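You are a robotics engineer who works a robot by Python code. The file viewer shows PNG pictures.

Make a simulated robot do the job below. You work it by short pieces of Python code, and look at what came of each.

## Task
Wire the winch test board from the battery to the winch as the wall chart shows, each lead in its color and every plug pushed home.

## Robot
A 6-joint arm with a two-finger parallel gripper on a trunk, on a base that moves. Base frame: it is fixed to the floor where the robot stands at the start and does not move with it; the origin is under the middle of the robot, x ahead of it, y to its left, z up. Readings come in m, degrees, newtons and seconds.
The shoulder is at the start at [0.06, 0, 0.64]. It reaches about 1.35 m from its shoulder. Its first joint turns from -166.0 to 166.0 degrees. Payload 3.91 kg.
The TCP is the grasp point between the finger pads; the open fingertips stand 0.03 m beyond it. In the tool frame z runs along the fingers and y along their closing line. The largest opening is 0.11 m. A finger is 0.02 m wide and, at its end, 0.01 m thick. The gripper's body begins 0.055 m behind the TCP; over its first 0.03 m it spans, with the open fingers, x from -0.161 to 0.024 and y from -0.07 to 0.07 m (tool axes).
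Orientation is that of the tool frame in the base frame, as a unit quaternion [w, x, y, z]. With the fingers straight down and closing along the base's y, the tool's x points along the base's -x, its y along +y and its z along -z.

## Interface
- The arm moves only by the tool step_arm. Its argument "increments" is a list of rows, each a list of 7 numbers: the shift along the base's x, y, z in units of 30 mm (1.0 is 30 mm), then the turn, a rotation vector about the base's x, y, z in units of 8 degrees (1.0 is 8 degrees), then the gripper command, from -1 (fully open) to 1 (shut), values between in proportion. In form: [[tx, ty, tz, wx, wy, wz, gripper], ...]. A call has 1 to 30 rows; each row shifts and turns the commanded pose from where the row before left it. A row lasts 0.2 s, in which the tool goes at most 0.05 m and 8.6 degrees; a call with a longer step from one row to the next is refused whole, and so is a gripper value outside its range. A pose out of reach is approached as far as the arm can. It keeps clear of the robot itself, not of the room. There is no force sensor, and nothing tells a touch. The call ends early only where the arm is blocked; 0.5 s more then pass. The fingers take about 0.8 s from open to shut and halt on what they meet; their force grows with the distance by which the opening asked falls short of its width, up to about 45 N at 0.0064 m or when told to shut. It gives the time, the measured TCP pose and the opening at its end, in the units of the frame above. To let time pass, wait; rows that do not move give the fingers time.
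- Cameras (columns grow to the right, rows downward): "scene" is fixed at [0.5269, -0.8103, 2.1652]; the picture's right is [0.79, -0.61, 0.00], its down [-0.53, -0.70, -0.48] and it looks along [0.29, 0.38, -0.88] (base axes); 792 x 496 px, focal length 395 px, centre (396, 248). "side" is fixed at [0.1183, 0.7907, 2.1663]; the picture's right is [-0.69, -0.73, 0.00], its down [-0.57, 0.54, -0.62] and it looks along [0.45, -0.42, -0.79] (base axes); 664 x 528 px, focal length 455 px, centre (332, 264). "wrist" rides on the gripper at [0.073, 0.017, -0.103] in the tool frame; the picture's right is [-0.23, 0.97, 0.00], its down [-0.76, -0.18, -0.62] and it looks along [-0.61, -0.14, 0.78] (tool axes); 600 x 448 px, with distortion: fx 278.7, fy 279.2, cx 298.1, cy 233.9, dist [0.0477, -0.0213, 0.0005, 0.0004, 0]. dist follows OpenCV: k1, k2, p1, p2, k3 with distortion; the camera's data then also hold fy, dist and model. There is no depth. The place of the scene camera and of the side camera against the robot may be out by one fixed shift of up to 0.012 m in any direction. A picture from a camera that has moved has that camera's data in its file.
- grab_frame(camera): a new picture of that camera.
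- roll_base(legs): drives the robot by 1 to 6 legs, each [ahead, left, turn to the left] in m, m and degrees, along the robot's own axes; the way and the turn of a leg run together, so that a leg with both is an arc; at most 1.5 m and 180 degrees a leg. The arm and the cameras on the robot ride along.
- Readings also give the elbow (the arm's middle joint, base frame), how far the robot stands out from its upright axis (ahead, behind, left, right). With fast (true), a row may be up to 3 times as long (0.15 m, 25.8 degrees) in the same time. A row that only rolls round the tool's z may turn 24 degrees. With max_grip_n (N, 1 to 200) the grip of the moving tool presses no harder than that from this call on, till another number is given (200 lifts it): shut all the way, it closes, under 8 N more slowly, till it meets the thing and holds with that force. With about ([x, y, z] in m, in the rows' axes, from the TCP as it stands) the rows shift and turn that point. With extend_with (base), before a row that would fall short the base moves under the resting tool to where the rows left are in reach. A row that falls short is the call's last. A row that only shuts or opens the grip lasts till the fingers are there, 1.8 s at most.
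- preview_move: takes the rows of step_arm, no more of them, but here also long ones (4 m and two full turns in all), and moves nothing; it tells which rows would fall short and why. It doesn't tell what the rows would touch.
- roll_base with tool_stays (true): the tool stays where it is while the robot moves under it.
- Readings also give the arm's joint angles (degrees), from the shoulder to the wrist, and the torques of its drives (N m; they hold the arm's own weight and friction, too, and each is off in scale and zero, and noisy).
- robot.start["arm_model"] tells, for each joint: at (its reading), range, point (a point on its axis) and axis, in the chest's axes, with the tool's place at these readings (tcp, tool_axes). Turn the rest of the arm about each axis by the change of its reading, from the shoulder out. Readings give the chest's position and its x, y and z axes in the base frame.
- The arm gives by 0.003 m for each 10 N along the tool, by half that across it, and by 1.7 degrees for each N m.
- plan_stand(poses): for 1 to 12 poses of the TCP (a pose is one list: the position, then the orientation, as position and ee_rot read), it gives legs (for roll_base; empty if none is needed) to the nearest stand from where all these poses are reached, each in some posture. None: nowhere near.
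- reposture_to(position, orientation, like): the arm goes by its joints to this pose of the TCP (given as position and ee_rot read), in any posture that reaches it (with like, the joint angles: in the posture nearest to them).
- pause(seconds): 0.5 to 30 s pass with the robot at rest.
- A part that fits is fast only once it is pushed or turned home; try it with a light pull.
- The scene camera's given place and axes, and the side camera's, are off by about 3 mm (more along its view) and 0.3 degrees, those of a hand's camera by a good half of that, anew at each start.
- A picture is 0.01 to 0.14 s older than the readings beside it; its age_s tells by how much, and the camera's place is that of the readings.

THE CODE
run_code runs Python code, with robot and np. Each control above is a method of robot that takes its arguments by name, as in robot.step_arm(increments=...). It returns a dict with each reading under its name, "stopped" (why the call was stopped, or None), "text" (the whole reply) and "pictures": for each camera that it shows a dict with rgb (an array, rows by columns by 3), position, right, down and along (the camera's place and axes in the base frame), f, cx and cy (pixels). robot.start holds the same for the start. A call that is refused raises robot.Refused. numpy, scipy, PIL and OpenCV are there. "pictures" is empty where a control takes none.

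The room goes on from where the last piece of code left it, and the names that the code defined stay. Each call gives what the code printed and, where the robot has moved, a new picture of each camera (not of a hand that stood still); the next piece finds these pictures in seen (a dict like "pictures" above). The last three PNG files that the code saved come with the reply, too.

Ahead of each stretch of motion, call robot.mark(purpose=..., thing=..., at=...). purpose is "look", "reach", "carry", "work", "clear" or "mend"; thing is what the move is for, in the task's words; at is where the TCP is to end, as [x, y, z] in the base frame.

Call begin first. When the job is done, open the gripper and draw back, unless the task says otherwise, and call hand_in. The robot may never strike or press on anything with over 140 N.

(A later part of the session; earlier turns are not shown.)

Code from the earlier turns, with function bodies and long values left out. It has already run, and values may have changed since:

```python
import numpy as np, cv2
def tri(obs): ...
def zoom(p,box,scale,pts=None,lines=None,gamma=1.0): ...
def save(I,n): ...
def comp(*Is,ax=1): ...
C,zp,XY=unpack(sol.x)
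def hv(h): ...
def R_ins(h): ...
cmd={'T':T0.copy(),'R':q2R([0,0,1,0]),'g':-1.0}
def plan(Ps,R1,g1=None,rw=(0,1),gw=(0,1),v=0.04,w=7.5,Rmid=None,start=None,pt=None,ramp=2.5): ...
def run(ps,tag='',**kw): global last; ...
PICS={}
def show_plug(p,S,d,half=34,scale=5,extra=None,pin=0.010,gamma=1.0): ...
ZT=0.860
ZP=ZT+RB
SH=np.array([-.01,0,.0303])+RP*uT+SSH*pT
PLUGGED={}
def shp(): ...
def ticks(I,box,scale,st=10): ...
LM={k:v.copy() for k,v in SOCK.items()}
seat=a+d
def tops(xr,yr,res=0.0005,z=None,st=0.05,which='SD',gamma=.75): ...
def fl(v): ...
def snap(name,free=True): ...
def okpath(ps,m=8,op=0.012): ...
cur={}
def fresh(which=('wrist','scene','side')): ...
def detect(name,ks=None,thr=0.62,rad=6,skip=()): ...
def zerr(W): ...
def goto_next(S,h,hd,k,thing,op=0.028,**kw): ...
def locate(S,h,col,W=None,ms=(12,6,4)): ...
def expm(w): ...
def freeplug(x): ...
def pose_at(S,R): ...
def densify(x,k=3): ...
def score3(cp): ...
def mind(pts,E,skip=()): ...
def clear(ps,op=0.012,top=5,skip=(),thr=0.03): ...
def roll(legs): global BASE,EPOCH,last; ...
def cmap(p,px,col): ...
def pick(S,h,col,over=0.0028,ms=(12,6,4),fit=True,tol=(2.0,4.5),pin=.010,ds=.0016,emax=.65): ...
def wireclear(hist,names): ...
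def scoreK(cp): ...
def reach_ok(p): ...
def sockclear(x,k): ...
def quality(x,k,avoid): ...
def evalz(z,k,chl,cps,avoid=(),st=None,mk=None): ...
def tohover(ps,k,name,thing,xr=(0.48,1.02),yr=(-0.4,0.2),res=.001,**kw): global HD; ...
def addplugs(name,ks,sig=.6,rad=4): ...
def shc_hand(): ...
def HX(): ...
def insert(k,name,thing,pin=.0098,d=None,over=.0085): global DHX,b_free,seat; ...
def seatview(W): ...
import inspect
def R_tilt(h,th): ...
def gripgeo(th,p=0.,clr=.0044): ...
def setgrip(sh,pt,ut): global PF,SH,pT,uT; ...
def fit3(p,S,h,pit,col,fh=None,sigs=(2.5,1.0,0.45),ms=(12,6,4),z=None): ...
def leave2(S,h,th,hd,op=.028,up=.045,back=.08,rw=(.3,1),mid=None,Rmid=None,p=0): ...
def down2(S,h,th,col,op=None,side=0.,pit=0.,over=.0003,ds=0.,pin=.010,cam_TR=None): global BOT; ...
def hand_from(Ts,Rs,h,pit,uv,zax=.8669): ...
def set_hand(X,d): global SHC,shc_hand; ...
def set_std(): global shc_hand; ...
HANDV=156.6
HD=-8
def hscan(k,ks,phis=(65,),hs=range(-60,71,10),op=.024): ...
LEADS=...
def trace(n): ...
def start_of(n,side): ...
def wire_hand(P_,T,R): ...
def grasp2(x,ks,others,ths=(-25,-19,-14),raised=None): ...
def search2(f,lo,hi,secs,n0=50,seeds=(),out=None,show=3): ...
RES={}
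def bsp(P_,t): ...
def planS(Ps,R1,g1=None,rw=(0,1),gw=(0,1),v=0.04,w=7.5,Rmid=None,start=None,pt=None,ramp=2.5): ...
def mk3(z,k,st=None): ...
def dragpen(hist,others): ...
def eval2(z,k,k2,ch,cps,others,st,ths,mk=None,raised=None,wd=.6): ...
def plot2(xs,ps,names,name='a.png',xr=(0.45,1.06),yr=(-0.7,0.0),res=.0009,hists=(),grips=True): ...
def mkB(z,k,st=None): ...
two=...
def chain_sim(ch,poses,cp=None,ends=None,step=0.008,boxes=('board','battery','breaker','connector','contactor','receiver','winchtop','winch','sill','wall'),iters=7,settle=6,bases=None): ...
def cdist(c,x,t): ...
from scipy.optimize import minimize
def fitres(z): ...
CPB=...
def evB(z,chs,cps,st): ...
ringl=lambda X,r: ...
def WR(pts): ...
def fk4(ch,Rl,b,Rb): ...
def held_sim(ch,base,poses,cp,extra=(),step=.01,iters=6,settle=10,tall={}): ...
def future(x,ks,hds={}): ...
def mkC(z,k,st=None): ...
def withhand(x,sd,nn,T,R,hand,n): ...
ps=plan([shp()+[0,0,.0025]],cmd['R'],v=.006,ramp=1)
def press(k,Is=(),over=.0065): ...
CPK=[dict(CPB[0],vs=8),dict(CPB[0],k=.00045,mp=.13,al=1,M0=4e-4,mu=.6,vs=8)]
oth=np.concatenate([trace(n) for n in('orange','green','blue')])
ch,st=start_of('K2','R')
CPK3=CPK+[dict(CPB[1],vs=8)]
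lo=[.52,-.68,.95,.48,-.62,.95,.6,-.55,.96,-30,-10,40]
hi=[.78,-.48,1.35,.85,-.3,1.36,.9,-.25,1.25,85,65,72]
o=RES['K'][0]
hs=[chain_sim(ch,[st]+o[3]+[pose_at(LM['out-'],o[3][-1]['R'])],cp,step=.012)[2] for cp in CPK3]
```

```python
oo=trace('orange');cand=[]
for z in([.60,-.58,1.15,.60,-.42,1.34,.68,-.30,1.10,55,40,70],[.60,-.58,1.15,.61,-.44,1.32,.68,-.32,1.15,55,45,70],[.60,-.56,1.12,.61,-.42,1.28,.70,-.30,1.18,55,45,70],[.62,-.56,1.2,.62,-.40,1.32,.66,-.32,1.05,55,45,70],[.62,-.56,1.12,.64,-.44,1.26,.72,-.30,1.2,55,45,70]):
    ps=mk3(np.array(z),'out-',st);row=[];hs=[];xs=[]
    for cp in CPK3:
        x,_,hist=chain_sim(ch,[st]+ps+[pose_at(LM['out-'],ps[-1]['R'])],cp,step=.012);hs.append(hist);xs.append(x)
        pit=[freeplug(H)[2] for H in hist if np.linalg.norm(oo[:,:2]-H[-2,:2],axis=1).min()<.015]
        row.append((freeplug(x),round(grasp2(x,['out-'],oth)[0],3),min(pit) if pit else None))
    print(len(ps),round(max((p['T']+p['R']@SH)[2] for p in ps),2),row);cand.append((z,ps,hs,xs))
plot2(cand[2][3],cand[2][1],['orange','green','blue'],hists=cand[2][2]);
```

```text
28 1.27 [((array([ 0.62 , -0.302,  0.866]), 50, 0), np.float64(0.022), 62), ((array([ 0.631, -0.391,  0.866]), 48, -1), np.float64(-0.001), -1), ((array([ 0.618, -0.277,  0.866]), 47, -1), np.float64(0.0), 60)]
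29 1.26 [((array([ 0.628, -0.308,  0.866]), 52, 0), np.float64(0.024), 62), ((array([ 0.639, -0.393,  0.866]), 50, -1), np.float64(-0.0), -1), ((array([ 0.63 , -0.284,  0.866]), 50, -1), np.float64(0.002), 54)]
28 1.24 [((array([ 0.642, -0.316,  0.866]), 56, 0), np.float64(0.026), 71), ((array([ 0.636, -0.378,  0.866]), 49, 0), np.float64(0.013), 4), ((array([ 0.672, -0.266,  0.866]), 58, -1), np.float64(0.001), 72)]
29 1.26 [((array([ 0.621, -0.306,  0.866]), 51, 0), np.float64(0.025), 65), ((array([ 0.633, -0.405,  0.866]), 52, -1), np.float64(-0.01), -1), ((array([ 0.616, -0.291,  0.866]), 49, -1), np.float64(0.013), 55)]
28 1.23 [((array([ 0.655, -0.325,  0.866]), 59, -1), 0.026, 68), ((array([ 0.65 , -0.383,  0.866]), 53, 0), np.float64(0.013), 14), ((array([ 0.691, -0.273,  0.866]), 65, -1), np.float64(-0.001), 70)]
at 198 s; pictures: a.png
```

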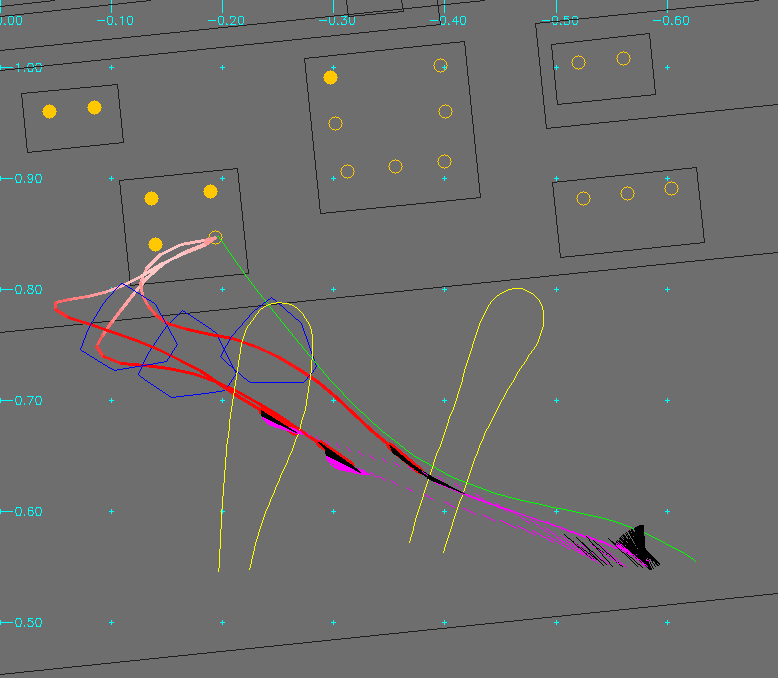

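```python
S5=np.array([.5539,-.6241,ZP])
print(goto_next(S5,2.5,HD,'contactor B+','right-hand plug of the second black lead',op=.026,rw=(.2,.95)))
S_,h_,e,cam,T,R=locate(S5,2.5,'black');print(S_,h_,e)
save(comp(show_plug(cam,S_,hv(h_),36,6),cur['wrist']['rgb']),'a.png');two(np.array([.95,-.2,.95]),50,7,name='b.png');
```

```text
18 [(('fingers', 'plug B+'), 4, 0), (('fingers', 'contactor'), 9, 0), (('camera', 'contactor'), 19, 0)] at grip [(('fingers', 'table'), 0, 0), (('housing', 'table'), 19, 0)]
open n 1 t 198.2 err mm [-1.5  1.8 -0.2] deg [ 0.04  0.65 -0.44] open 0.0262 q [11.6, 16.7, 0.0, 93.4, 73.6, 27.9, -85.3] tq [-0.37, -45.13, 1.02, -19.98, 0.8, -0.32, 0.33] 
pre n 18 t 202.3 err mm [-2.7 -0.5 -0.6] deg [-0.21  0.43 -0.22] open 0.0262 q [34.0, 14.1, 0.0, 89.0, -15.1, 97.3, -35.9] tq [-0.41, -41.75, 1.08, -18.94, -0.21, 0.23, 0.27] 
True
[ 0.5526 -0.6229  0.866 ] 2.687384998658608 0.34867707370299417
at 202 s; pictures: scene, wrist, side, a.png, b.png
```

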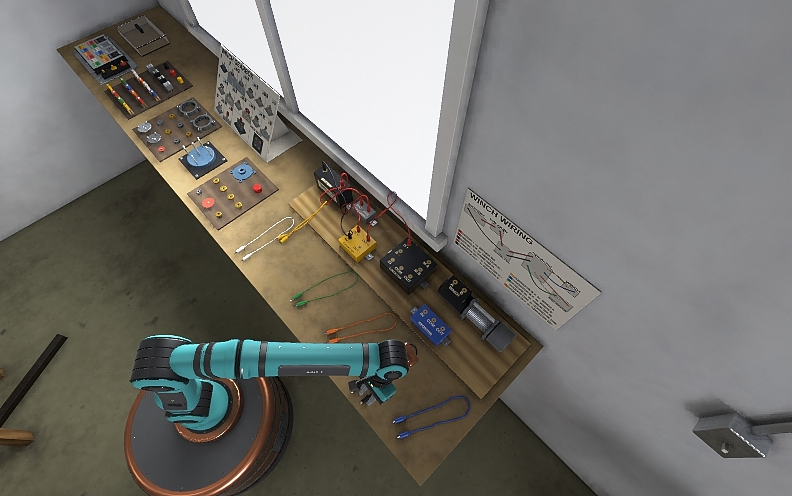

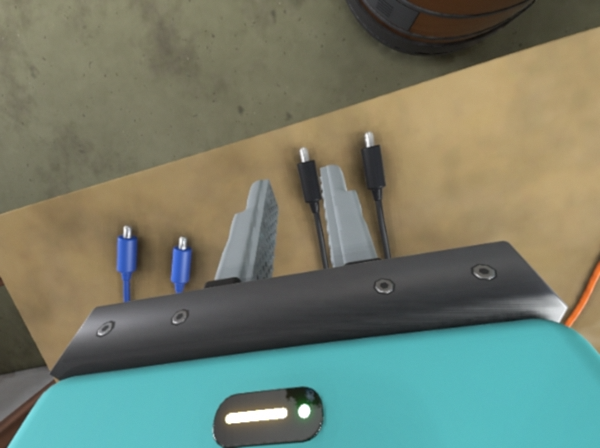

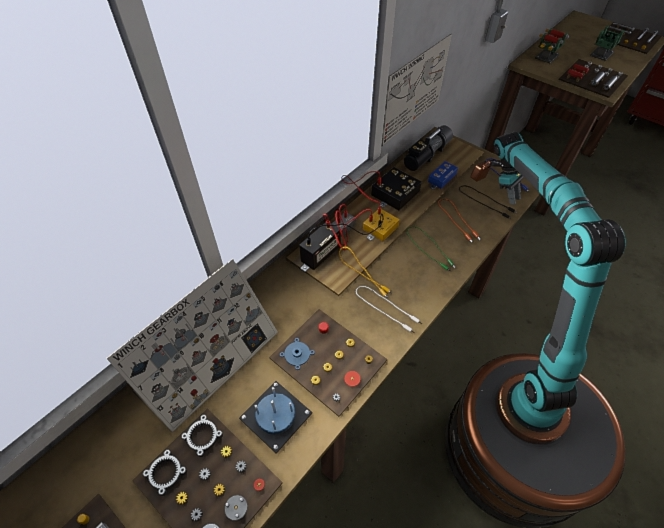

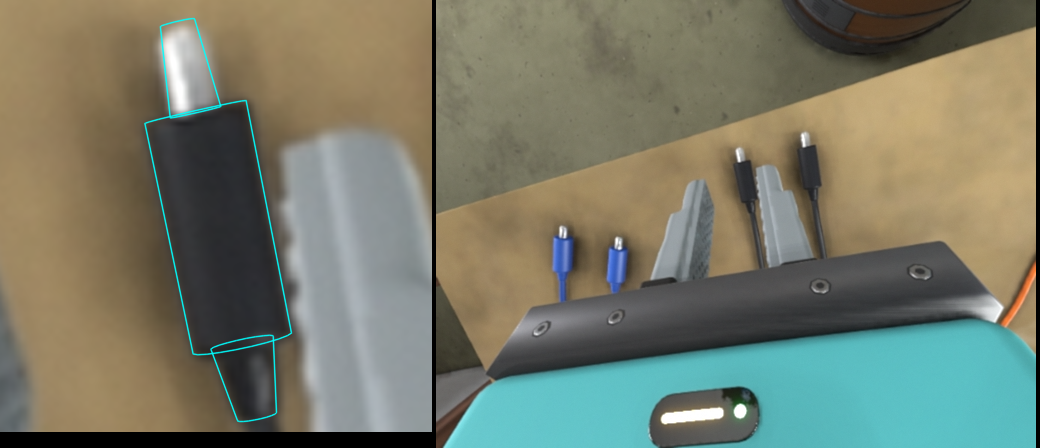

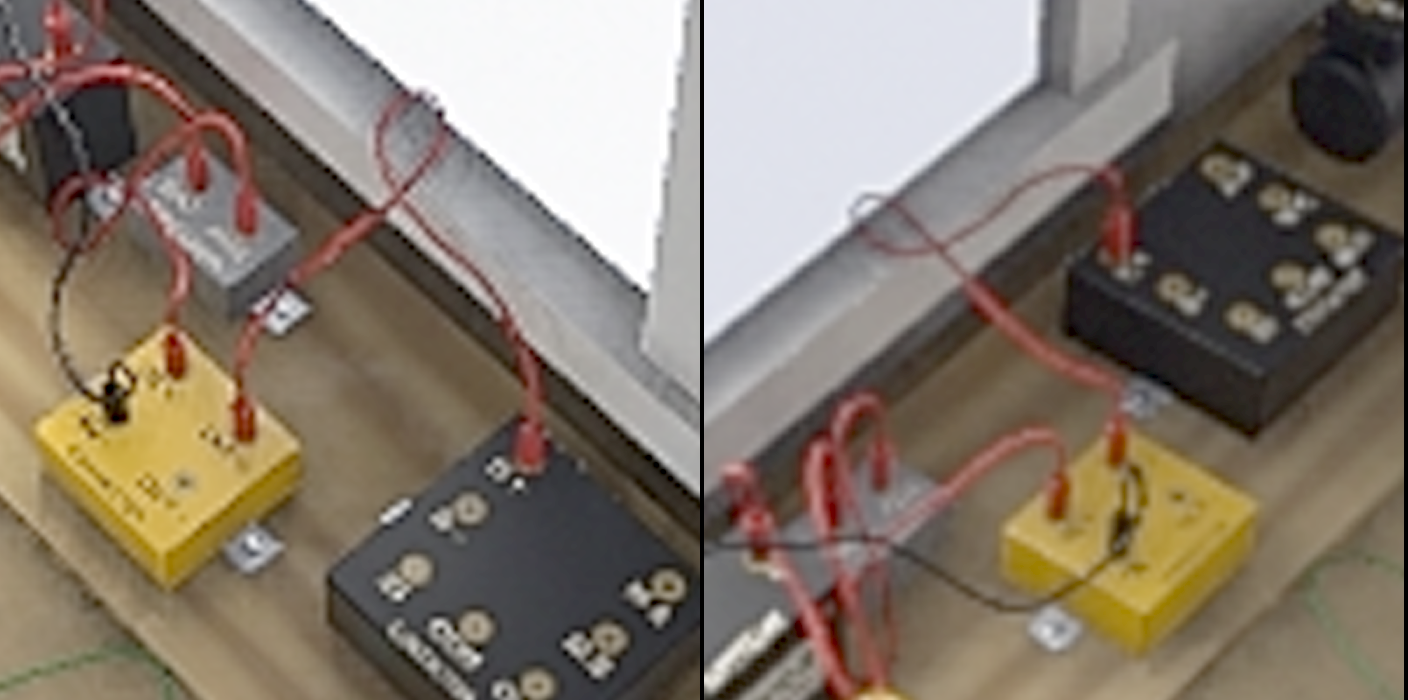

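```python
print(pick(S_,h_,'black'))
```

```text
plug [ 0.5526 -0.6229  0.866 ] 2.7 0.35
[(('fingers', 'table'), -3, 0), (('housing', 'table'), 16, 0)]
down n 5 t 203.6 err mm [-1.3 -0.1  1.6] deg [-0.21  0.43 -0.41] open 0.0261 q [33.6, 14.9, 0.0, 92.6, -14.9, 93.1, -34.4] tq [-2.11, -38.47, 1.13, -17.32, 0.43, -0.23, 0.23] 
at bottom: along 2.8 side -0.4 dh -0.7 e 0.46 corner z 0.8593
close n 1 t 204.2 err mm [-0.3  1.   1.6] deg [-0.05  0.65 -0.21] open 0.0113 q [33.6, 15.1, 0.0, 92.5, -14.8, 93.2, -34.5] tq [1.32, -36.63, 1.0, -15.91, -0.46, -0.86, 0.36] 
in hand [ 3.26 -0.45] 155.0
True
at 204 s; pictures: scene, wrist, side, a.png
```

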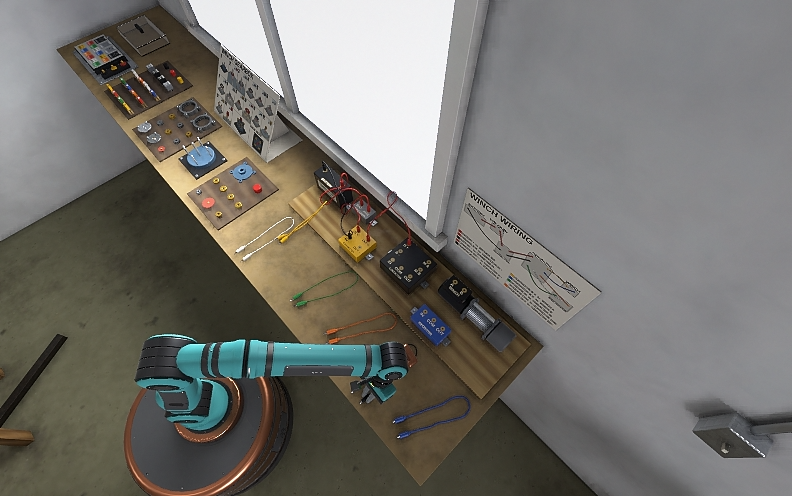

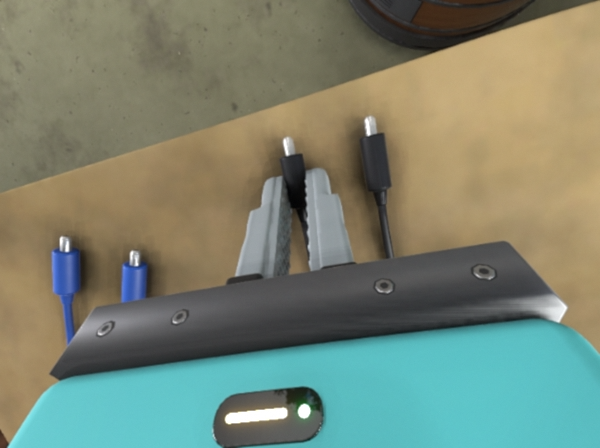

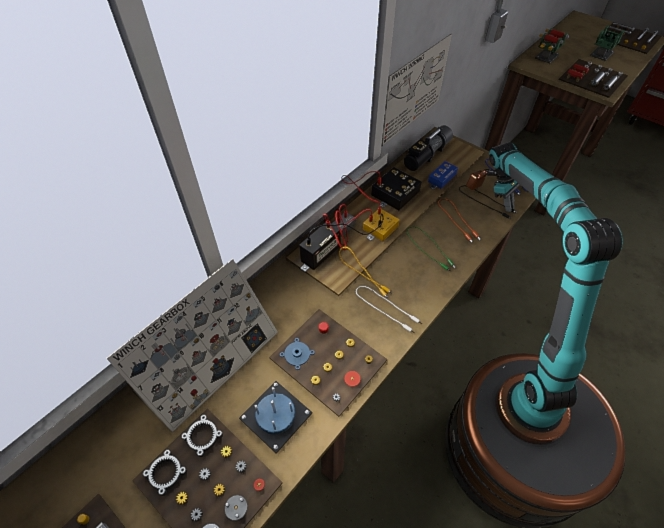

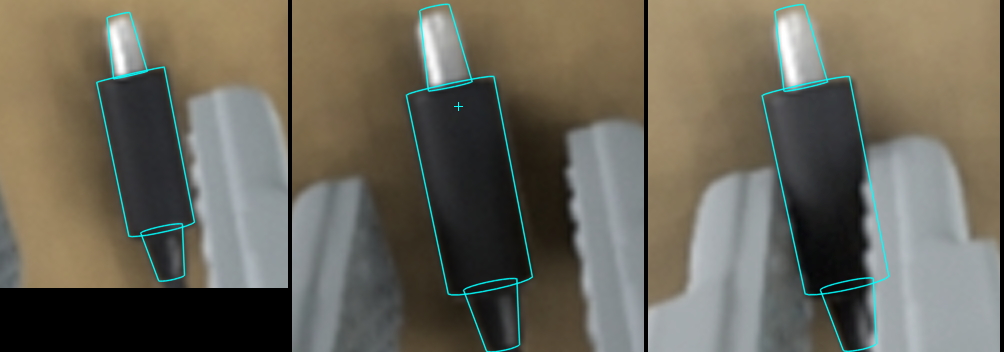

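```python
HANDV-=1.2
ch,_=start_of('K2','R');stA0=dict(cmd);a=shp()
psA=planS([a+[0,0,.07],[.585,-.59,1.04],[.60,-.535,1.145]],R_tilt(36,20),rw=(.05,1),v=.042)
hs=[]
for cp in CPK3:
    x,c_,hist=chain_sim(ch,[stA0]+psA,cp,step=.012);hs.append(x);print(x[10].round(2),freeplug(x))
if okpath(psA):
    robot.mark(purpose='carry',thing='second black lead to connector OUT-',at=fl(LM['out-']-R_ins(70)@SH));run(psA,'lift5');fresh()
    bx=two(np.array([.66,-.55,1.0]),half=60,sc=6,lines=hs)
```

```text
L 0.432
[ 0.69 -0.46  1.01] (array([ 0.55 , -0.568,  0.865]), 63, 22)
[ 0.7  -0.5   0.99] (array([ 0.554, -0.59 ,  0.866]), 54, 0)
[ 0.71 -0.47  1.01] (array([ 0.545, -0.545,  0.864]), 49, 9)
lift5 n 12 t 207.5 err mm [-1.2  1.5  0.7] deg [-0.13  0.24 -0.19] open 0.0113 q [37.0, 2.9, 0.0, 76.3, 18.9, 94.6, -70.6] tq [-1.22, -30.28, 1.07, -19.39, 0.66, -0.4, 0.4]
at 209 s; pictures: scene, wrist, side, a.png
```

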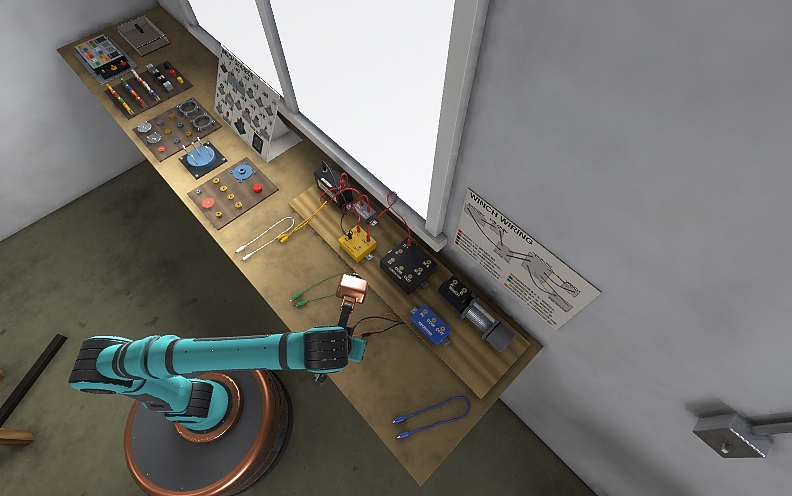

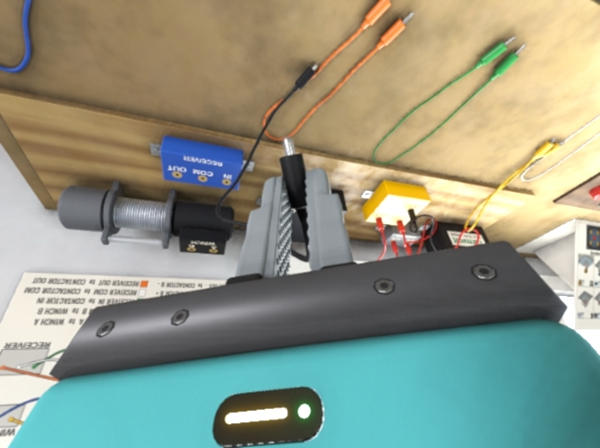

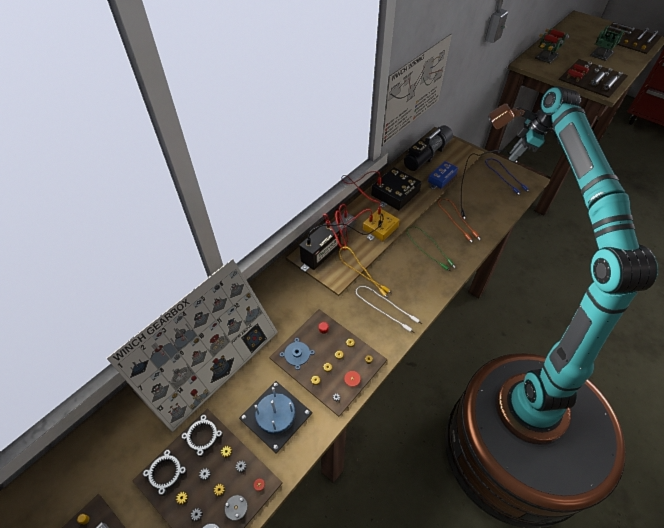

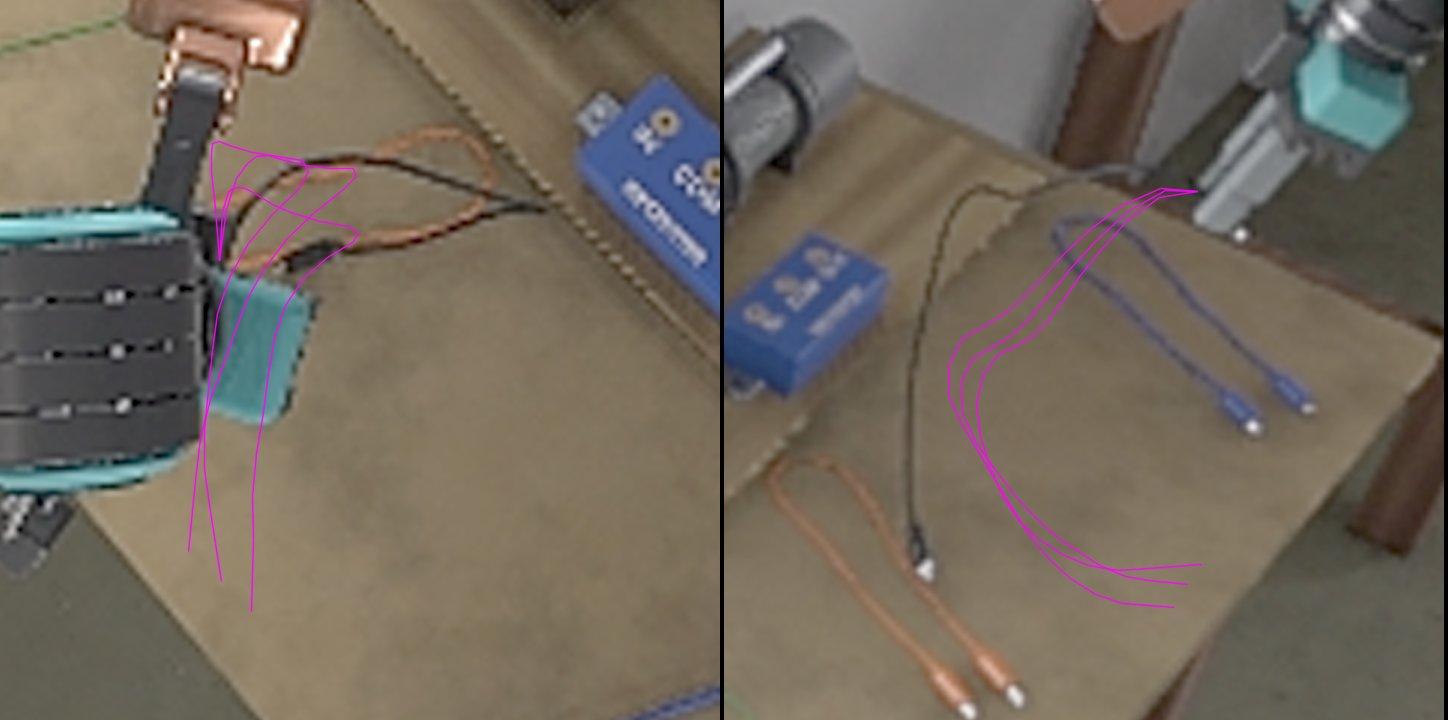

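```python
fresh();W=snap('view11');cam=PICS['view11']['cam']
bx=two(np.array([.66,-.55,1.0]),half=60,sc=6)
Tl=detect('view11',['wA','wB','rIN','rCOM','rOUT'],rad=4,thr=.7)
save(comp(comp(ticks(zoom(cam,(190,30,350,250),3.5),(190,30,350,250),3.5,20),cv2.rotate(zoom(cam,(0,260,260,340),3.2),cv2.ROTATE_180)),Tl,ax=0),'b.png');print(bx)
```

```text
[(np.float64(314.0), np.float64(291.0), np.float64(434.0), np.float64(411.0)), (np.float64(430.0), np.float64(122.0), np.float64(550.0), np.float64(242.0))]
at 211 s; pictures: a.png, b.png
```

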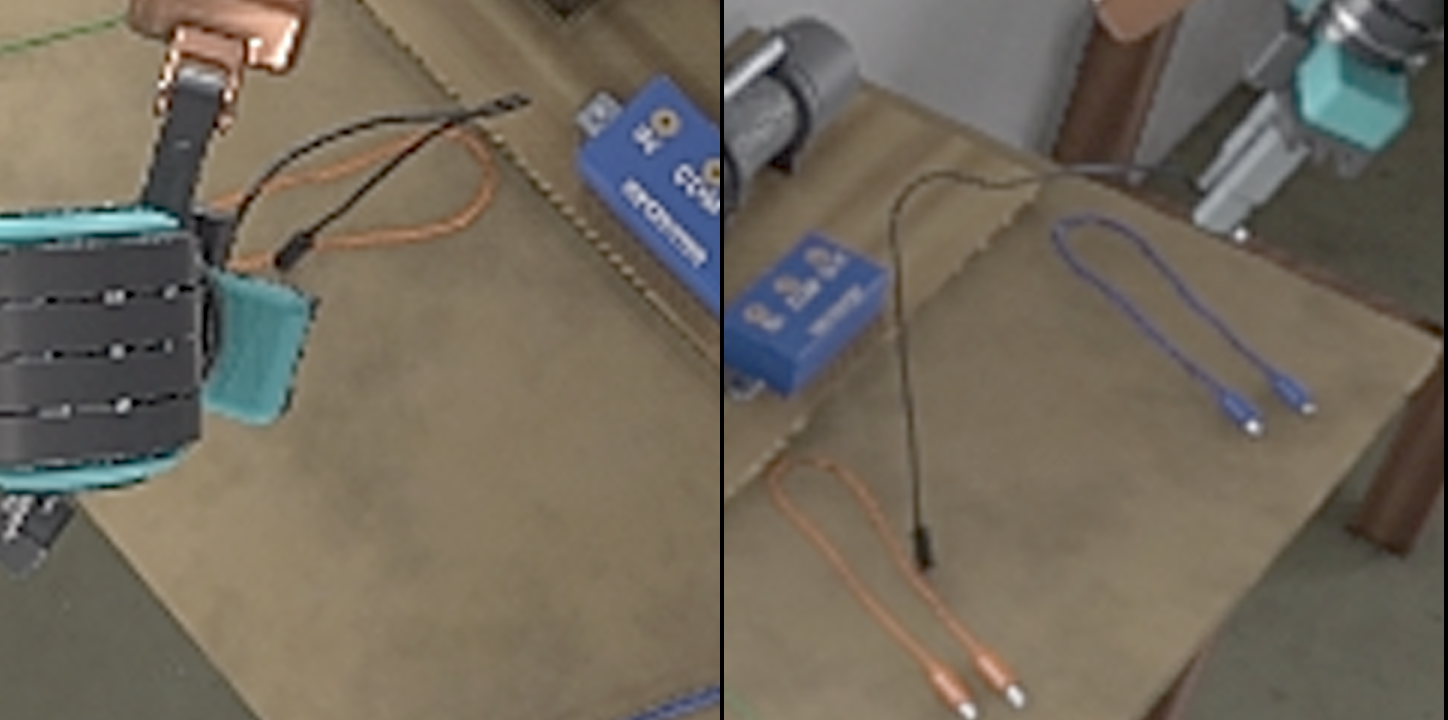

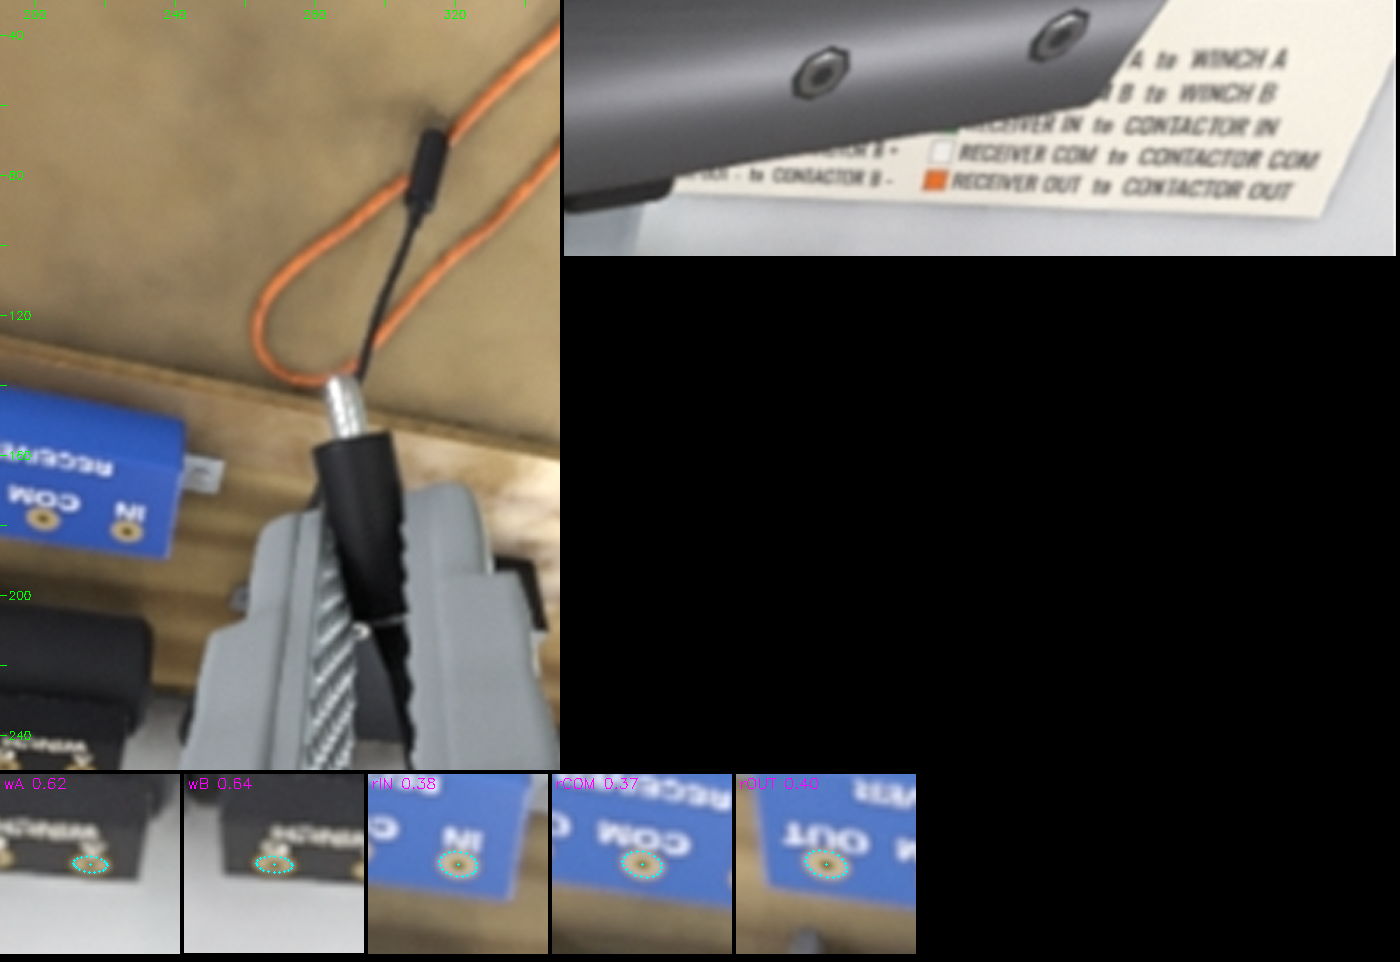

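```python
def P2(ps_,pd_,sc=6,off=724): return tri([(C['S'],*(np.array(ps_)/sc+bx[0][:2])),(C['D'],*((np.array(pd_)-[off,0])/sc+bx[1][:2]))])
print(P2((278,268),(925,570)),P2((525,100),(912,188)),P2((545,208),(975,190)))
ap=(P2((525,100),(912,188))[0]+P2((545,208),(975,190))[0])/2;tip=P2((280,266),(924,566))[0]
tS=(np.array([(232,235),(265,180),(330,150),(410,148),(535,154),(430,185),(350,228),(310,245)]))/6+bx[0][:2]
tD=(np.array([(1190,182),(1130,170),(1060,178),(1005,192),(955,185),(925,225),(908,320),(910,430),(916,525)])-[724,0])/6+bx[1][:2]
def fitres(z):
    cp={'M0':1e-4,'k':np.exp(z[0]),'mp':np.exp(z[1]),'mu':np.clip(z[2],.1,1),'lim':9,'al':z[3],'tw':np.exp(z[4]),'vs':3}
    x,c_,_=chain_sim(ch,[stA0]+psA,cp,step=.02,iters=5,settle=25)
    return np.r_[cdist('S',x,tS),cdist('D',x,tD),(x[-1]-tip)*400],x,c_,cp
best=[]
for z0 in([np.log(.003),np.log(.2),.4,1,3],[np.log(.004),np.log(.3),.3,1,0]):
    so=minimize(lambda z:np.mean(fitres(z)[0]**2),z0,method='Nelder-Mead',options={'maxfev':200,'initial_simplex':np.array(z0)+np.r_[[np.zeros(5)],np.diag([.4,.4,-.15,-.2,1])]});r_,x,c_,cp=fitres(so.x);best.append((so.fun,x,c_,cp));print(round(so.fun**.5,2),{a_:round(float(b_),5) for a_,b_ in cp.items()},freeplug(x),x[10].round(3))
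two(np.array([.66,-.55,1.0]),half=60,sc=6,lines=[b[1] for b in best]);
```

```text
(array([ 0.6709, -0.4501,  0.8688]), [2.6, 2.6]) (array([ 0.7892, -0.514 ,  1.0771]), [0.5, 0.5]) (array([ 0.7681, -0.5584,  1.0628]), [1.7, 1.7])
8.37 {'M0': 0.0001, 'k': 0.00814, 'mp': 1.25909, 'mu': 0.51405, 'lim': 9.0, 'al': 1.40268, 'tw': 8.58632, 'vs': 3.0} (array([ 0.697, -0.465,  0.892]), 9, 71) [ 0.711 -0.414  1.09 ]
9.43 {'M0': 0.0001, 'k': 0.00362, 'mp': 0.40504, 'mu': 0.1, 'lim': 9.0, 'al': 1.03278, 'tw': 0.17298, 'vs': 3.0} (array([ 0.717, -0.474,  0.87 ]), 83, 77) [ 0.753 -0.399  1.095]
at 211 s; pictures: a.png
```

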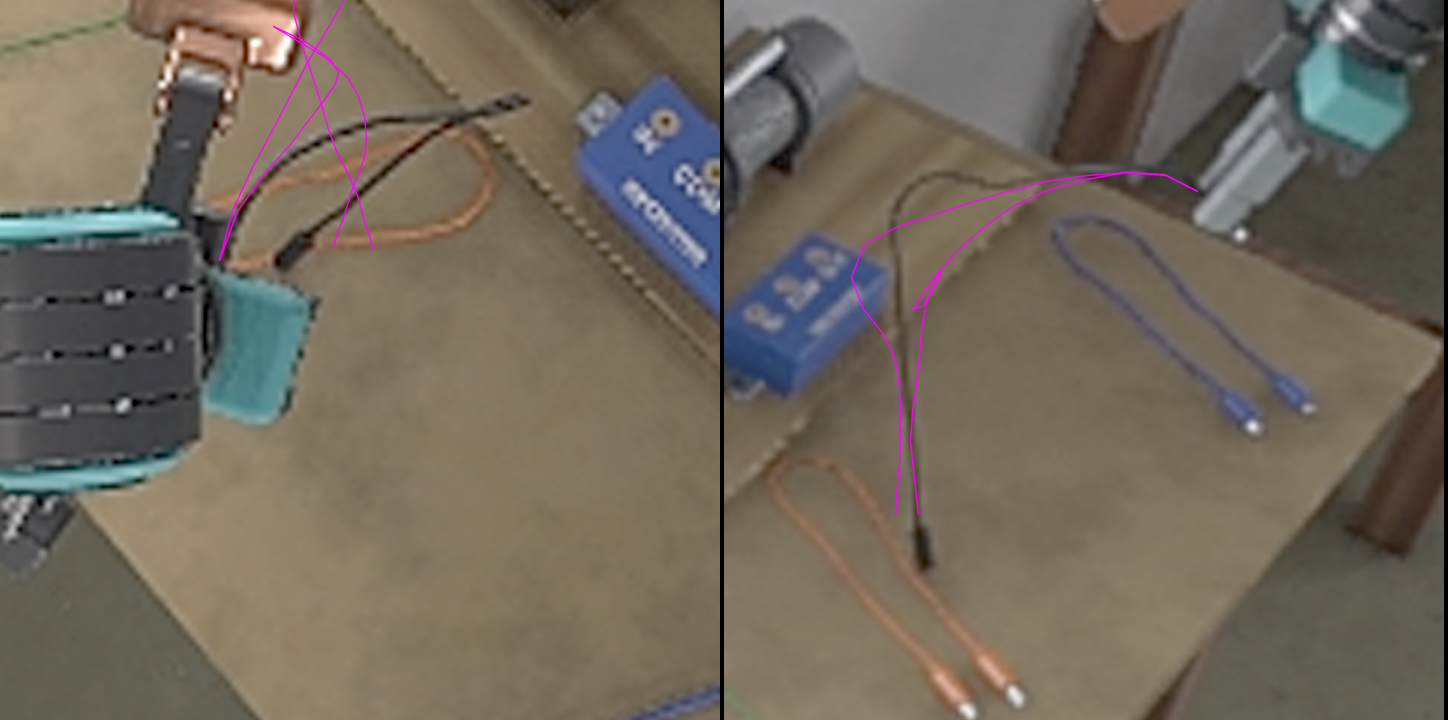

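```python
s2=inspect.getsource(chain_sim).replace("def chain_sim(","def pin_sim(").replace("A0[-3:]+=2000*np.eye(3);g0[-3:]+=2000*(x[-3:]-xe)","A0[-1:]+=2000*np.eye(3);g0[-1:]+=2000*(x[-1:]-xe[-1:])");exec(s2)
tipP=np.array([.668,-.449,.863])
def fitres(z):
    cp={'M0':2e-5,'k':np.exp(z[0]),'mp':np.exp(z[1]),'mu':.4,'lim':9,'al':z[2],'tw':np.exp(z[3]),'vs':2}
    x,c_,_=chain_sim(ch,[stA0]+psA,cp,step=.03,iters=5,settle=2)
    x,c_,_=pin_sim(c_,[psA[-1]],cp,ends=[(tipP+[.005,0,.008],np.array([.5,0,.86]))],iters=5,settle=25)
    return np.r_[cdist('S',x,tS),cdist('D',x,tD),(np.linalg.norm(densify(x)-ap,axis=1).min())*600],x,c_,cp
for k_ in(.0007,.0012,.002,.004):
    for tw in(.1,1,30):
        for al in(1,.6):
            r_,x,c_,cp=fitres([np.log(k_),np.log(.2),al,np.log(tw)]);print(k_,tw,al,round(np.sqrt(np.mean(r_**2)),1),x[10].round(3),freeplug(x)[1:])
print(ap)
```

```text
0.0007 0.1 1 9.9 [ 0.756 -0.521  1.034] (3, 23)
0.0007 0.1 0.6 4.6 [ 0.784 -0.528  1.057] (-47, 27)
0.0007 1 1 13.4 [ 0.736 -0.594  1.04 ] (-52, 15)
0.0007 1 0.6 10.2 [ 0.745 -0.569  1.033] (-40, 7)
0.0007 30 1 13.8 [ 0.723 -0.588  1.033] (-35, 14)
0.0007 30 0.6 12.7 [ 0.729 -0.573  1.028] (-41, 5)
0.0012 0.1 1 13.6 [ 0.784 -0.445  1.085] (3, 52)
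0.0012 0.1 0.6 9.3 [ 0.796 -0.482  1.08 ] (-29, 48)
0.0012 1 1 9.2 [ 0.796 -0.486  1.078] (2, 63)
0.0012 1 0.6 4.5 [ 0.786 -0.515  1.064] (-11, 30)
0.0012 30 1 4.7 [ 0.77  -0.526  1.056] (19, 49)
0.0012 30 0.6 5.7 [ 0.766 -0.521  1.049] (-1, 20)
0.002 0.1 1 21.0 [ 0.756 -0.4    1.094] (26, 69)
0.002 0.1 0.6 17.6 [ 0.783 -0.432  1.093] (10, 57)
0.002 1 1 17.7 [ 0.782 -0.43   1.087] (27, 74)
0.002 1 0.6 18.0 [ 0.783 -0.436  1.089] (28, 56)
0.002 30 1 10.6 [ 0.776 -0.481  1.067] (48, 63)
0.002 30 0.6 17.2 [ 0.767 -0.447  1.071] (48, 40)
0.004 0.1 1 21.6 [ 0.767 -0.402  1.116] (-3, 79)
0.004 0.1 0.6 21.2 [ 0.769 -0.411  1.098] (23, 66)
0.004 1 1 20.5 [ 0.771 -0.412  1.09 ] (36, 77)
0.004 1 0.6 21.9 [ 0.768 -0.412  1.096] (41, 65)
0.004 30 1 13.8 [ 0.773 -0.463  1.072] (58, 67)
0.004 30 0.6 23.1 [ 0.75  -0.415  1.084] (69, 50)
[ 0.7786 -0.5362  1.0699]
at 211 s; pictures: none, as the robot has not moved
```

```python
CP5=[];ch5=[]
for k_,mp,mu,tw in((.0012,.2,.6,30),(.0014,.2,.3,30),(.0011,.14,.4,10)):
    r_,x,c_,cp=fitres([np.log(k_),np.log(mp),1,np.log(tw)]);cp=dict(cp,mu=mu,vs=8,M0=1e-4);x2,c2,_=chain_sim(c_,[psA[-1]],cp,settle=30);print(round(np.sqrt(np.mean(r_**2)),1),freeplug(x),freeplug(x2),x2[10].round(3));CP5.append(cp);ch5.append(c_)
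def evM(z,k,k2,chs,cps,st,ths,mk,others,raised=None,wd=.6):
    out=[]
    for c_,cp in zip(chs,cps):
        out.append(eval2(z,k,k2,c_,[cp],others,st,ths,mk,raised,wd))
        if out[-1][1] is None: return out[-1]
        if out[-1][3]<-.015: break
    sc=[o[0] for o in out];return (np.mean(sc)+min(sc))/2,[o[1][0] for o in out],out[0][2],min(o[3] for o in out)
stB=dict(cmd)
loB=[.5,-.54,1.1,.5,-.45,.98,20,20,40];hiB=[.68,-.35,1.3,.8,-.22,1.25,90,65,73]
RES['B5']=search2(lambda z:evM(z,'out-','B-',ch5,CP5,stB,(-25,-19,-14),mkB,oth),loB,hiB,200,n0=50)
o=RES['B5'][0];hs=[chain_sim(c_,[stB]+o[3]+[pose_at(LM['out-'],o[3][-1]['R'])],cp,step=.012)[2] for c_,cp in zip(ch5,CP5)]
plot2(o[2],o[3],['orange','green'],hists=hs);print([grasp2(x,['out-'],oth) for x in o[2]]);print(np.array([p['T']+p['R']@SH for p in o[3]])[::2].round(3))
```

```text
4.7 (array([ 0.674, -0.447,  0.87 ]), 19, 49) (array([ 0.678, -0.439,  0.867]), -41, 25) [ 0.733 -0.58   1.045]
6.8 (array([ 0.673, -0.446,  0.871]), 32, 56) (array([ 0.633, -0.391,  0.867]), -25, 43) [ 0.748 -0.521  1.036]
4.0 (array([ 0.674, -0.448,  0.87 ]), 14, 50) (array([ 0.476, -0.399,  0.885]), -1, 13) [ 0.683 -0.468  0.997]
n 827
  -0.01 -0.009 18 [ 0.68 -0.52  1.15  0.8  -0.45  1.12 35.23 54.65 73.  ] [(array([ 0.718, -0.34 ,  0.866]), 78, -1), (array([ 0.742, -0.319,  0.866]), 86, 0), (array([ 0.727, -0.328,  0.866]), 81, -1)]
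  -0.011 -0.009 18 [ 0.68 -0.54  1.15  0.8  -0.45  1.09 43.58 58.8  73.  ] [(array([ 0.729, -0.344,  0.866]), 81, 0), (array([ 0.739, -0.318,  0.866]), 85, 0), (array([ 0.727, -0.328,  0.866]), 81, -1)]
  -0.011 -0.009 17 [ 0.68 -0.53  1.14  0.8  -0.44  1.12 47.71 53.96 73.  ] [(array([ 0.717, -0.34 ,  0.866]), 77, -1), (array([ 0.739, -0.318,  0.866]), 85, 0), (array([ 0.722, -0.326,  0.866]), 79, -1)]
[(np.float64(0.008407440707239658), -14), (np.float64(-0.0011320894891168939), -25), (np.float64(0.002474372852345792), -14)]
[[ 0.607 -0.534  1.145]
 [ 0.662 -0.519  1.145]
 [ 0.727 -0.484  1.132]
 [ 0.77  -0.439  1.111]
 [ 0.796 -0.394  1.088]
 [ 0.815 -0.342  1.06 ]
 [ 0.829 -0.283  1.027]
 [ 0.841 -0.226  0.989]
 [ 0.848 -0.196  0.945]]
at 211 s; pictures: a.png
```

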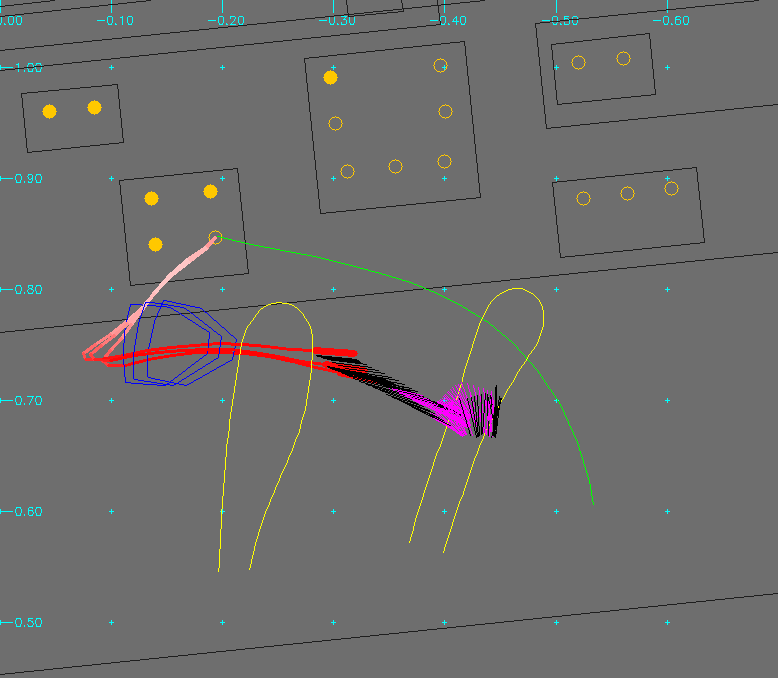

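```python
SC=[]
for k_ in(.0012,.0016,.0022,.003):
    for tw in(30,500):
        for mp in(.1,.2,.35):
            for al in(1,.8):
                r_,x,c_,cp=fitres([np.log(k_),np.log(mp),al,np.log(tw)]);cp=dict(cp,mu=.7,vs=4);x2,c2,_=chain_sim(c_,[psA[-1]],cp,settle=30)
                SC.append((np.sqrt(np.mean(r_**2)),np.linalg.norm(x2-x,axis=1).mean(),cp,c_,x,x2))
for s in sorted(SC,key=lambda s:s[0]+s[1]*200)[:10]: print(round(s[0],1),round(s[1],3),[round(float(s[2][n]),4) for n in('k','tw','mp','al')],s[4][10].round(3),freeplug(s[4])[1:],freeplug(s[5]))
print('plug dir',P2((308,240),(918,528))[0]-P2((280,266),(924,566))[0])
```

```text
8.1 0.015 [0.0016, 500.0, 0.2, 1.0] [ 0.773 -0.498  1.062] (39, 58) (array([ 0.642, -0.418,  0.868]), 5, 53)
10.6 0.002 [0.0022, 500.0, 0.2, 1.0] [ 0.773 -0.482  1.066] (49, 63) (array([ 0.668, -0.441,  0.869]), 44, 63)
11.3 0.002 [0.0022, 30.0, 0.2, 1.0] [ 0.775 -0.477  1.068] (50, 64) (array([ 0.667, -0.441,  0.869]), 44, 64)
10.5 0.008 [0.0022, 500.0, 0.35, 1.0] [ 0.773 -0.483  1.066] (48, 60) (array([ 0.68 , -0.438,  0.869]), 38, 64)
5.2 0.035 [0.0012, 500.0, 0.1, 1.0] [ 0.77  -0.521  1.056] (25, 53) (array([ 0.6  , -0.428,  0.873]), -4, 33)
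12.1 0.002 [0.003, 500.0, 0.35, 1.0] [ 0.772 -0.474  1.069] (54, 63) (array([ 0.668, -0.441,  0.869]), 49, 64)
11.2 0.009 [0.0022, 30.0, 0.35, 1.0] [ 0.775 -0.479  1.067] (49, 62) (array([ 0.68 , -0.436,  0.869]), 36, 65)
12.8 0.002 [0.003, 30.0, 0.35, 1.0] [ 0.774 -0.468  1.07 ] (55, 65) (array([ 0.668, -0.441,  0.869]), 50, 65)
10.2 0.017 [0.0016, 500.0, 0.2, 0.8] [ 0.771 -0.488  1.061] (35, 43) (array([ 0.647, -0.418,  0.867]), 2, 39)
5.4 0.047 [0.0012, 500.0, 0.2, 0.8] [ 0.765 -0.528  1.051] (7, 31) (array([ 0.613, -0.492,  0.868]), 9, -5)
plug dir [ 0.0162 -0.0041  0.0217]
at 211 s; pictures: none, as the robot has not moved
```

```python
sel=[s for s in SC if s[2]['tw']>100 and s[2]['al']==1 and (round(s[2]['k'],4),round(s[2]['mp'],2)) in((.0016,.2),(.0022,.2),(.0012,.1))]
sel.sort(key=lambda s:abs(s[2]['k']-.0016));CP5=[dict(s[2],vs=8,M0=1e-4,mu=m_) for s,m_ in zip(sel,(.6,.7,.4))];ch5=[s[3] for s in sel]
loB=[.48,-.56,1.1,.48,-.48,.96,20,20,30];hiB=[.70,-.35,1.32,.82,-.22,1.25,95,65,73]
RES['B5']=search2(lambda z:evM(z,'out-','B-',ch5,CP5,stB,(-25,-19,-14),mkB,oth,wd=.3),loB,hiB,240,n0=70,show=5)
o=RES['B5'][0];hs=[chain_sim(c_,[stB]+o[3]+[pose_at(LM['out-'],o[3][-1]['R'])],cp,step=.012)[2] for c_,cp in zip(ch5,CP5)]
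plot2(o[2],o[3],['orange','green'],hists=hs);print([grasp2(x,['out-'],oth) for x in o[2]]);print(np.array([p['T']+p['R']@SH for p in o[3]])[::2].round(3))
```

```text
n 817
  -0.011 -0.008 16 [ 0.7  -0.48  1.1   0.76 -0.38  1.07 46.25 49.07 73.  ] [(array([ 0.716, -0.316,  0.865]), 78, 0), (array([ 0.717, -0.325,  0.866]), 77, -1), (array([ 0.727, -0.29 ,  0.865]), 85, 15)]
  -0.011 -0.009 16 [ 0.7  -0.48  1.11  0.7  -0.43  1.07 51.28 48.26 73.  ] [(array([ 0.716, -0.316,  0.865]), 78, 0), (array([ 0.718, -0.326,  0.866]), 77, -1), (array([ 0.72 , -0.288,  0.865]), 83, 14)]
  -0.011 -0.008 16 [ 0.66 -0.48  1.16  0.81 -0.26  0.96 50.99 46.96 73.  ] [(array([ 0.709, -0.313,  0.865]), 75, 0), (array([ 0.713, -0.323,  0.866]), 76, -1), (array([ 0.715, -0.286,  0.865]), 81, 14)]
  -0.011 -0.009 16 [ 0.7  -0.48  1.1   0.7  -0.41  1.08 45.68 45.85 73.  ] [(array([ 0.713, -0.315,  0.865]), 77, 0), (array([ 0.715, -0.324,  0.866]), 76, -1), (array([ 0.717, -0.286,  0.865]), 81, 14)]
  -0.011 -0.009 16 [ 0.68 -0.49  1.1   0.77 -0.4   1.08 49.64 45.84 73.  ] [(array([ 0.719, -0.317,  0.865]), 79, 0), (array([ 0.722, -0.327,  0.866]), 78, -1), (array([ 0.728, -0.29 ,  0.865]), 86, 15)]
[(np.float64(0.00248719161200211), -25), (np.float64(0.0022211546785870177), -25), (np.float64(-0.00846673676309473), -14)]
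[[ 0.606 -0.532  1.142]
 [ 0.652 -0.501  1.121]
 [ 0.706 -0.453  1.095]
 [ 0.745 -0.4    1.073]
 [ 0.778 -0.343  1.05 ]
 [ 0.809 -0.283  1.023]
 [ 0.836 -0.226  0.99 ]
 [ 0.848 -0.196  0.945]]
at 211 s; pictures: a.png
```

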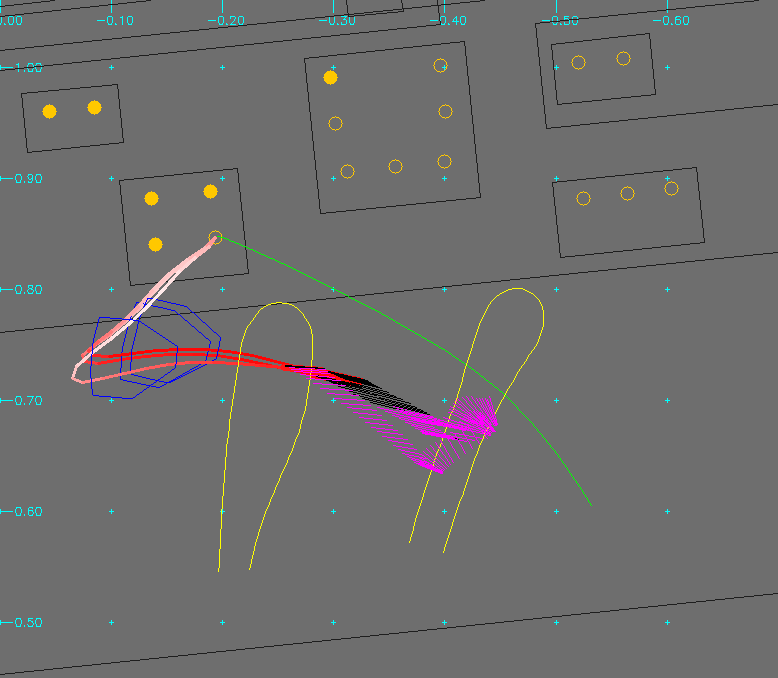

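```python
for z in([.63,-.49,1.20,.70,-.42,1.08,50,45,72],[.63,-.49,1.24,.70,-.42,1.08,50,45,72],[.62,-.50,1.22,.66,-.45,1.12,50,45,72],[.62,-.50,1.26,.68,-.45,1.05,45,40,72]):
    ps=mkB(np.array(z),'out-',stB);row=[]
    for c_,cp in zip(ch5,CP5):
        x,_,hist=chain_sim(c_,[stB]+ps+[pose_at(LM['out-'],ps[-1]['R'])],cp,step=.008,settle=12)
        tz=[round((H[-1,2]-ZT)*1e3) for H in hist[3:] if np.linalg.norm(oo[:,:2]-H[-1,:2],axis=1).min()<.008]
        row.append((freeplug(x),tz))
    print(len(ps),round(max((p['T']+p['R']@SH)[2] for p in ps),3),*row,sep='\n   ')
```

```text
17
   1.166
   ((array([ 0.718, -0.316,  0.865]), 78, 0), [8, 8, 8, 8, 8, 8, 8, 8, 7, 7, 7, 7, 7, 7, 7, 7, 7, 7, 7, 7, 7, 7, 7, 8, 7, 7, 7, 7, 7, 7, 7, 7, 7, 6, 6, 6, 6, 6, 6, 6])
   ((array([ 0.717, -0.324,  0.866]), 76, -1), [10, 9, 10, 4, 8, 9, 7, 6, 6, 6, 6, 6, 6, 6, 6, 6, 6, 6, 6, 6, 6, 6, 6, 6, 6, 6, 6, 6, 6, 6, 6, 6, 6, 6, 6, 6, 6, 6, 6, 6])
   ((array([ 0.712, -0.283,  0.865]), 79, 14), [9, 9, 9, 9, 9, 9, 9, 9])
17
   1.188
   ((array([ 0.717, -0.316,  0.865]), 78, 0), [9, 9, 9, 9, 9, 9, 9, 9, 8, 8, 8, 8, 8, 8, 8, 8, 7, 7, 8, 8, 8, 8, 8, 8, 8, 8, 8, 8, 8, 8, 8, 8, 7, 7, 7, 7, 7, 7, 6, 6, 6, 6, 6, 6, 6])
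   ((array([ 0.723, -0.327,  0.866]), 78, -1), [7, 3, 3, 3, 3, 3, 10, 7, 7, 7, 7, 7, 7, 7, 7, 7, 7, 7, 7, 7, 7, 7, 7, 7, 7, 7, 7, 7, 6, 6, 6, 6, 6, 6, 6, 6, 6, 6, 6, 6, 6, 6, 6, 6])
   ((array([ 0.709, -0.282,  0.865]), 78, 14), [9, 9, 9, 9, 10, 10, 10])
17
   1.183
   ((array([ 0.714, -0.315,  0.865]), 77, 0), [9, 9, 9, 9, 9, 9, 8, 8, 8, 8, 8, 8, 7, 7, 7, 7, 7, 7, 7, 7, 7, 8, 8, 8, 8, 8, 8, 8, 8, 8, 8, 7, 7, 7, 7, 7, 7, 6, 6, 6, 6])
   ((array([ 0.716, -0.324,  0.866]), 76, -1), [7, 3, 3, 3, 3, 3, 9, 8, 8, 8, 8, 7, 7, 7, 7, 7, 7, 7, 7, 7, 7, 7, 7, 7, 7, 7, 7, 7, 7, 7, 7, 7, 7, 6, 6, 6, 6, 6, 6, 6, 6, 6, 6, 6, 6])
   ((array([ 0.709, -0.281,  0.865]), 78, 14), [9, 9, 9, 9, 9, 9, 9, 9])
18
   1.196
   ((array([ 0.719, -0.317,  0.865]), 78, 0), [9, 9, 9, 9, 9, 9, 9, 9, 9, 8, 8, 8, 8, 8, 7, 7, 7, 7, 7, 7, 7, 7, 7, 7, 7, 7, 7, 7, 7, 7, 7, 7, 7, 7, 7, 6, 6, 6, 6, 6, 6, 6, 6, 6, 6, 5, 5, 5])
   ((array([ 0.693, -0.312,  0.866]), 69, -1), [6, 6, 6, 6, 6, 6, 6])
   ((array([ 0.709, -0.282,  0.865]), 78, 14), [9, 9, 10, 10, 10, 10, 10, 10])
at 211 s; pictures: none, as the robot has not moved
```

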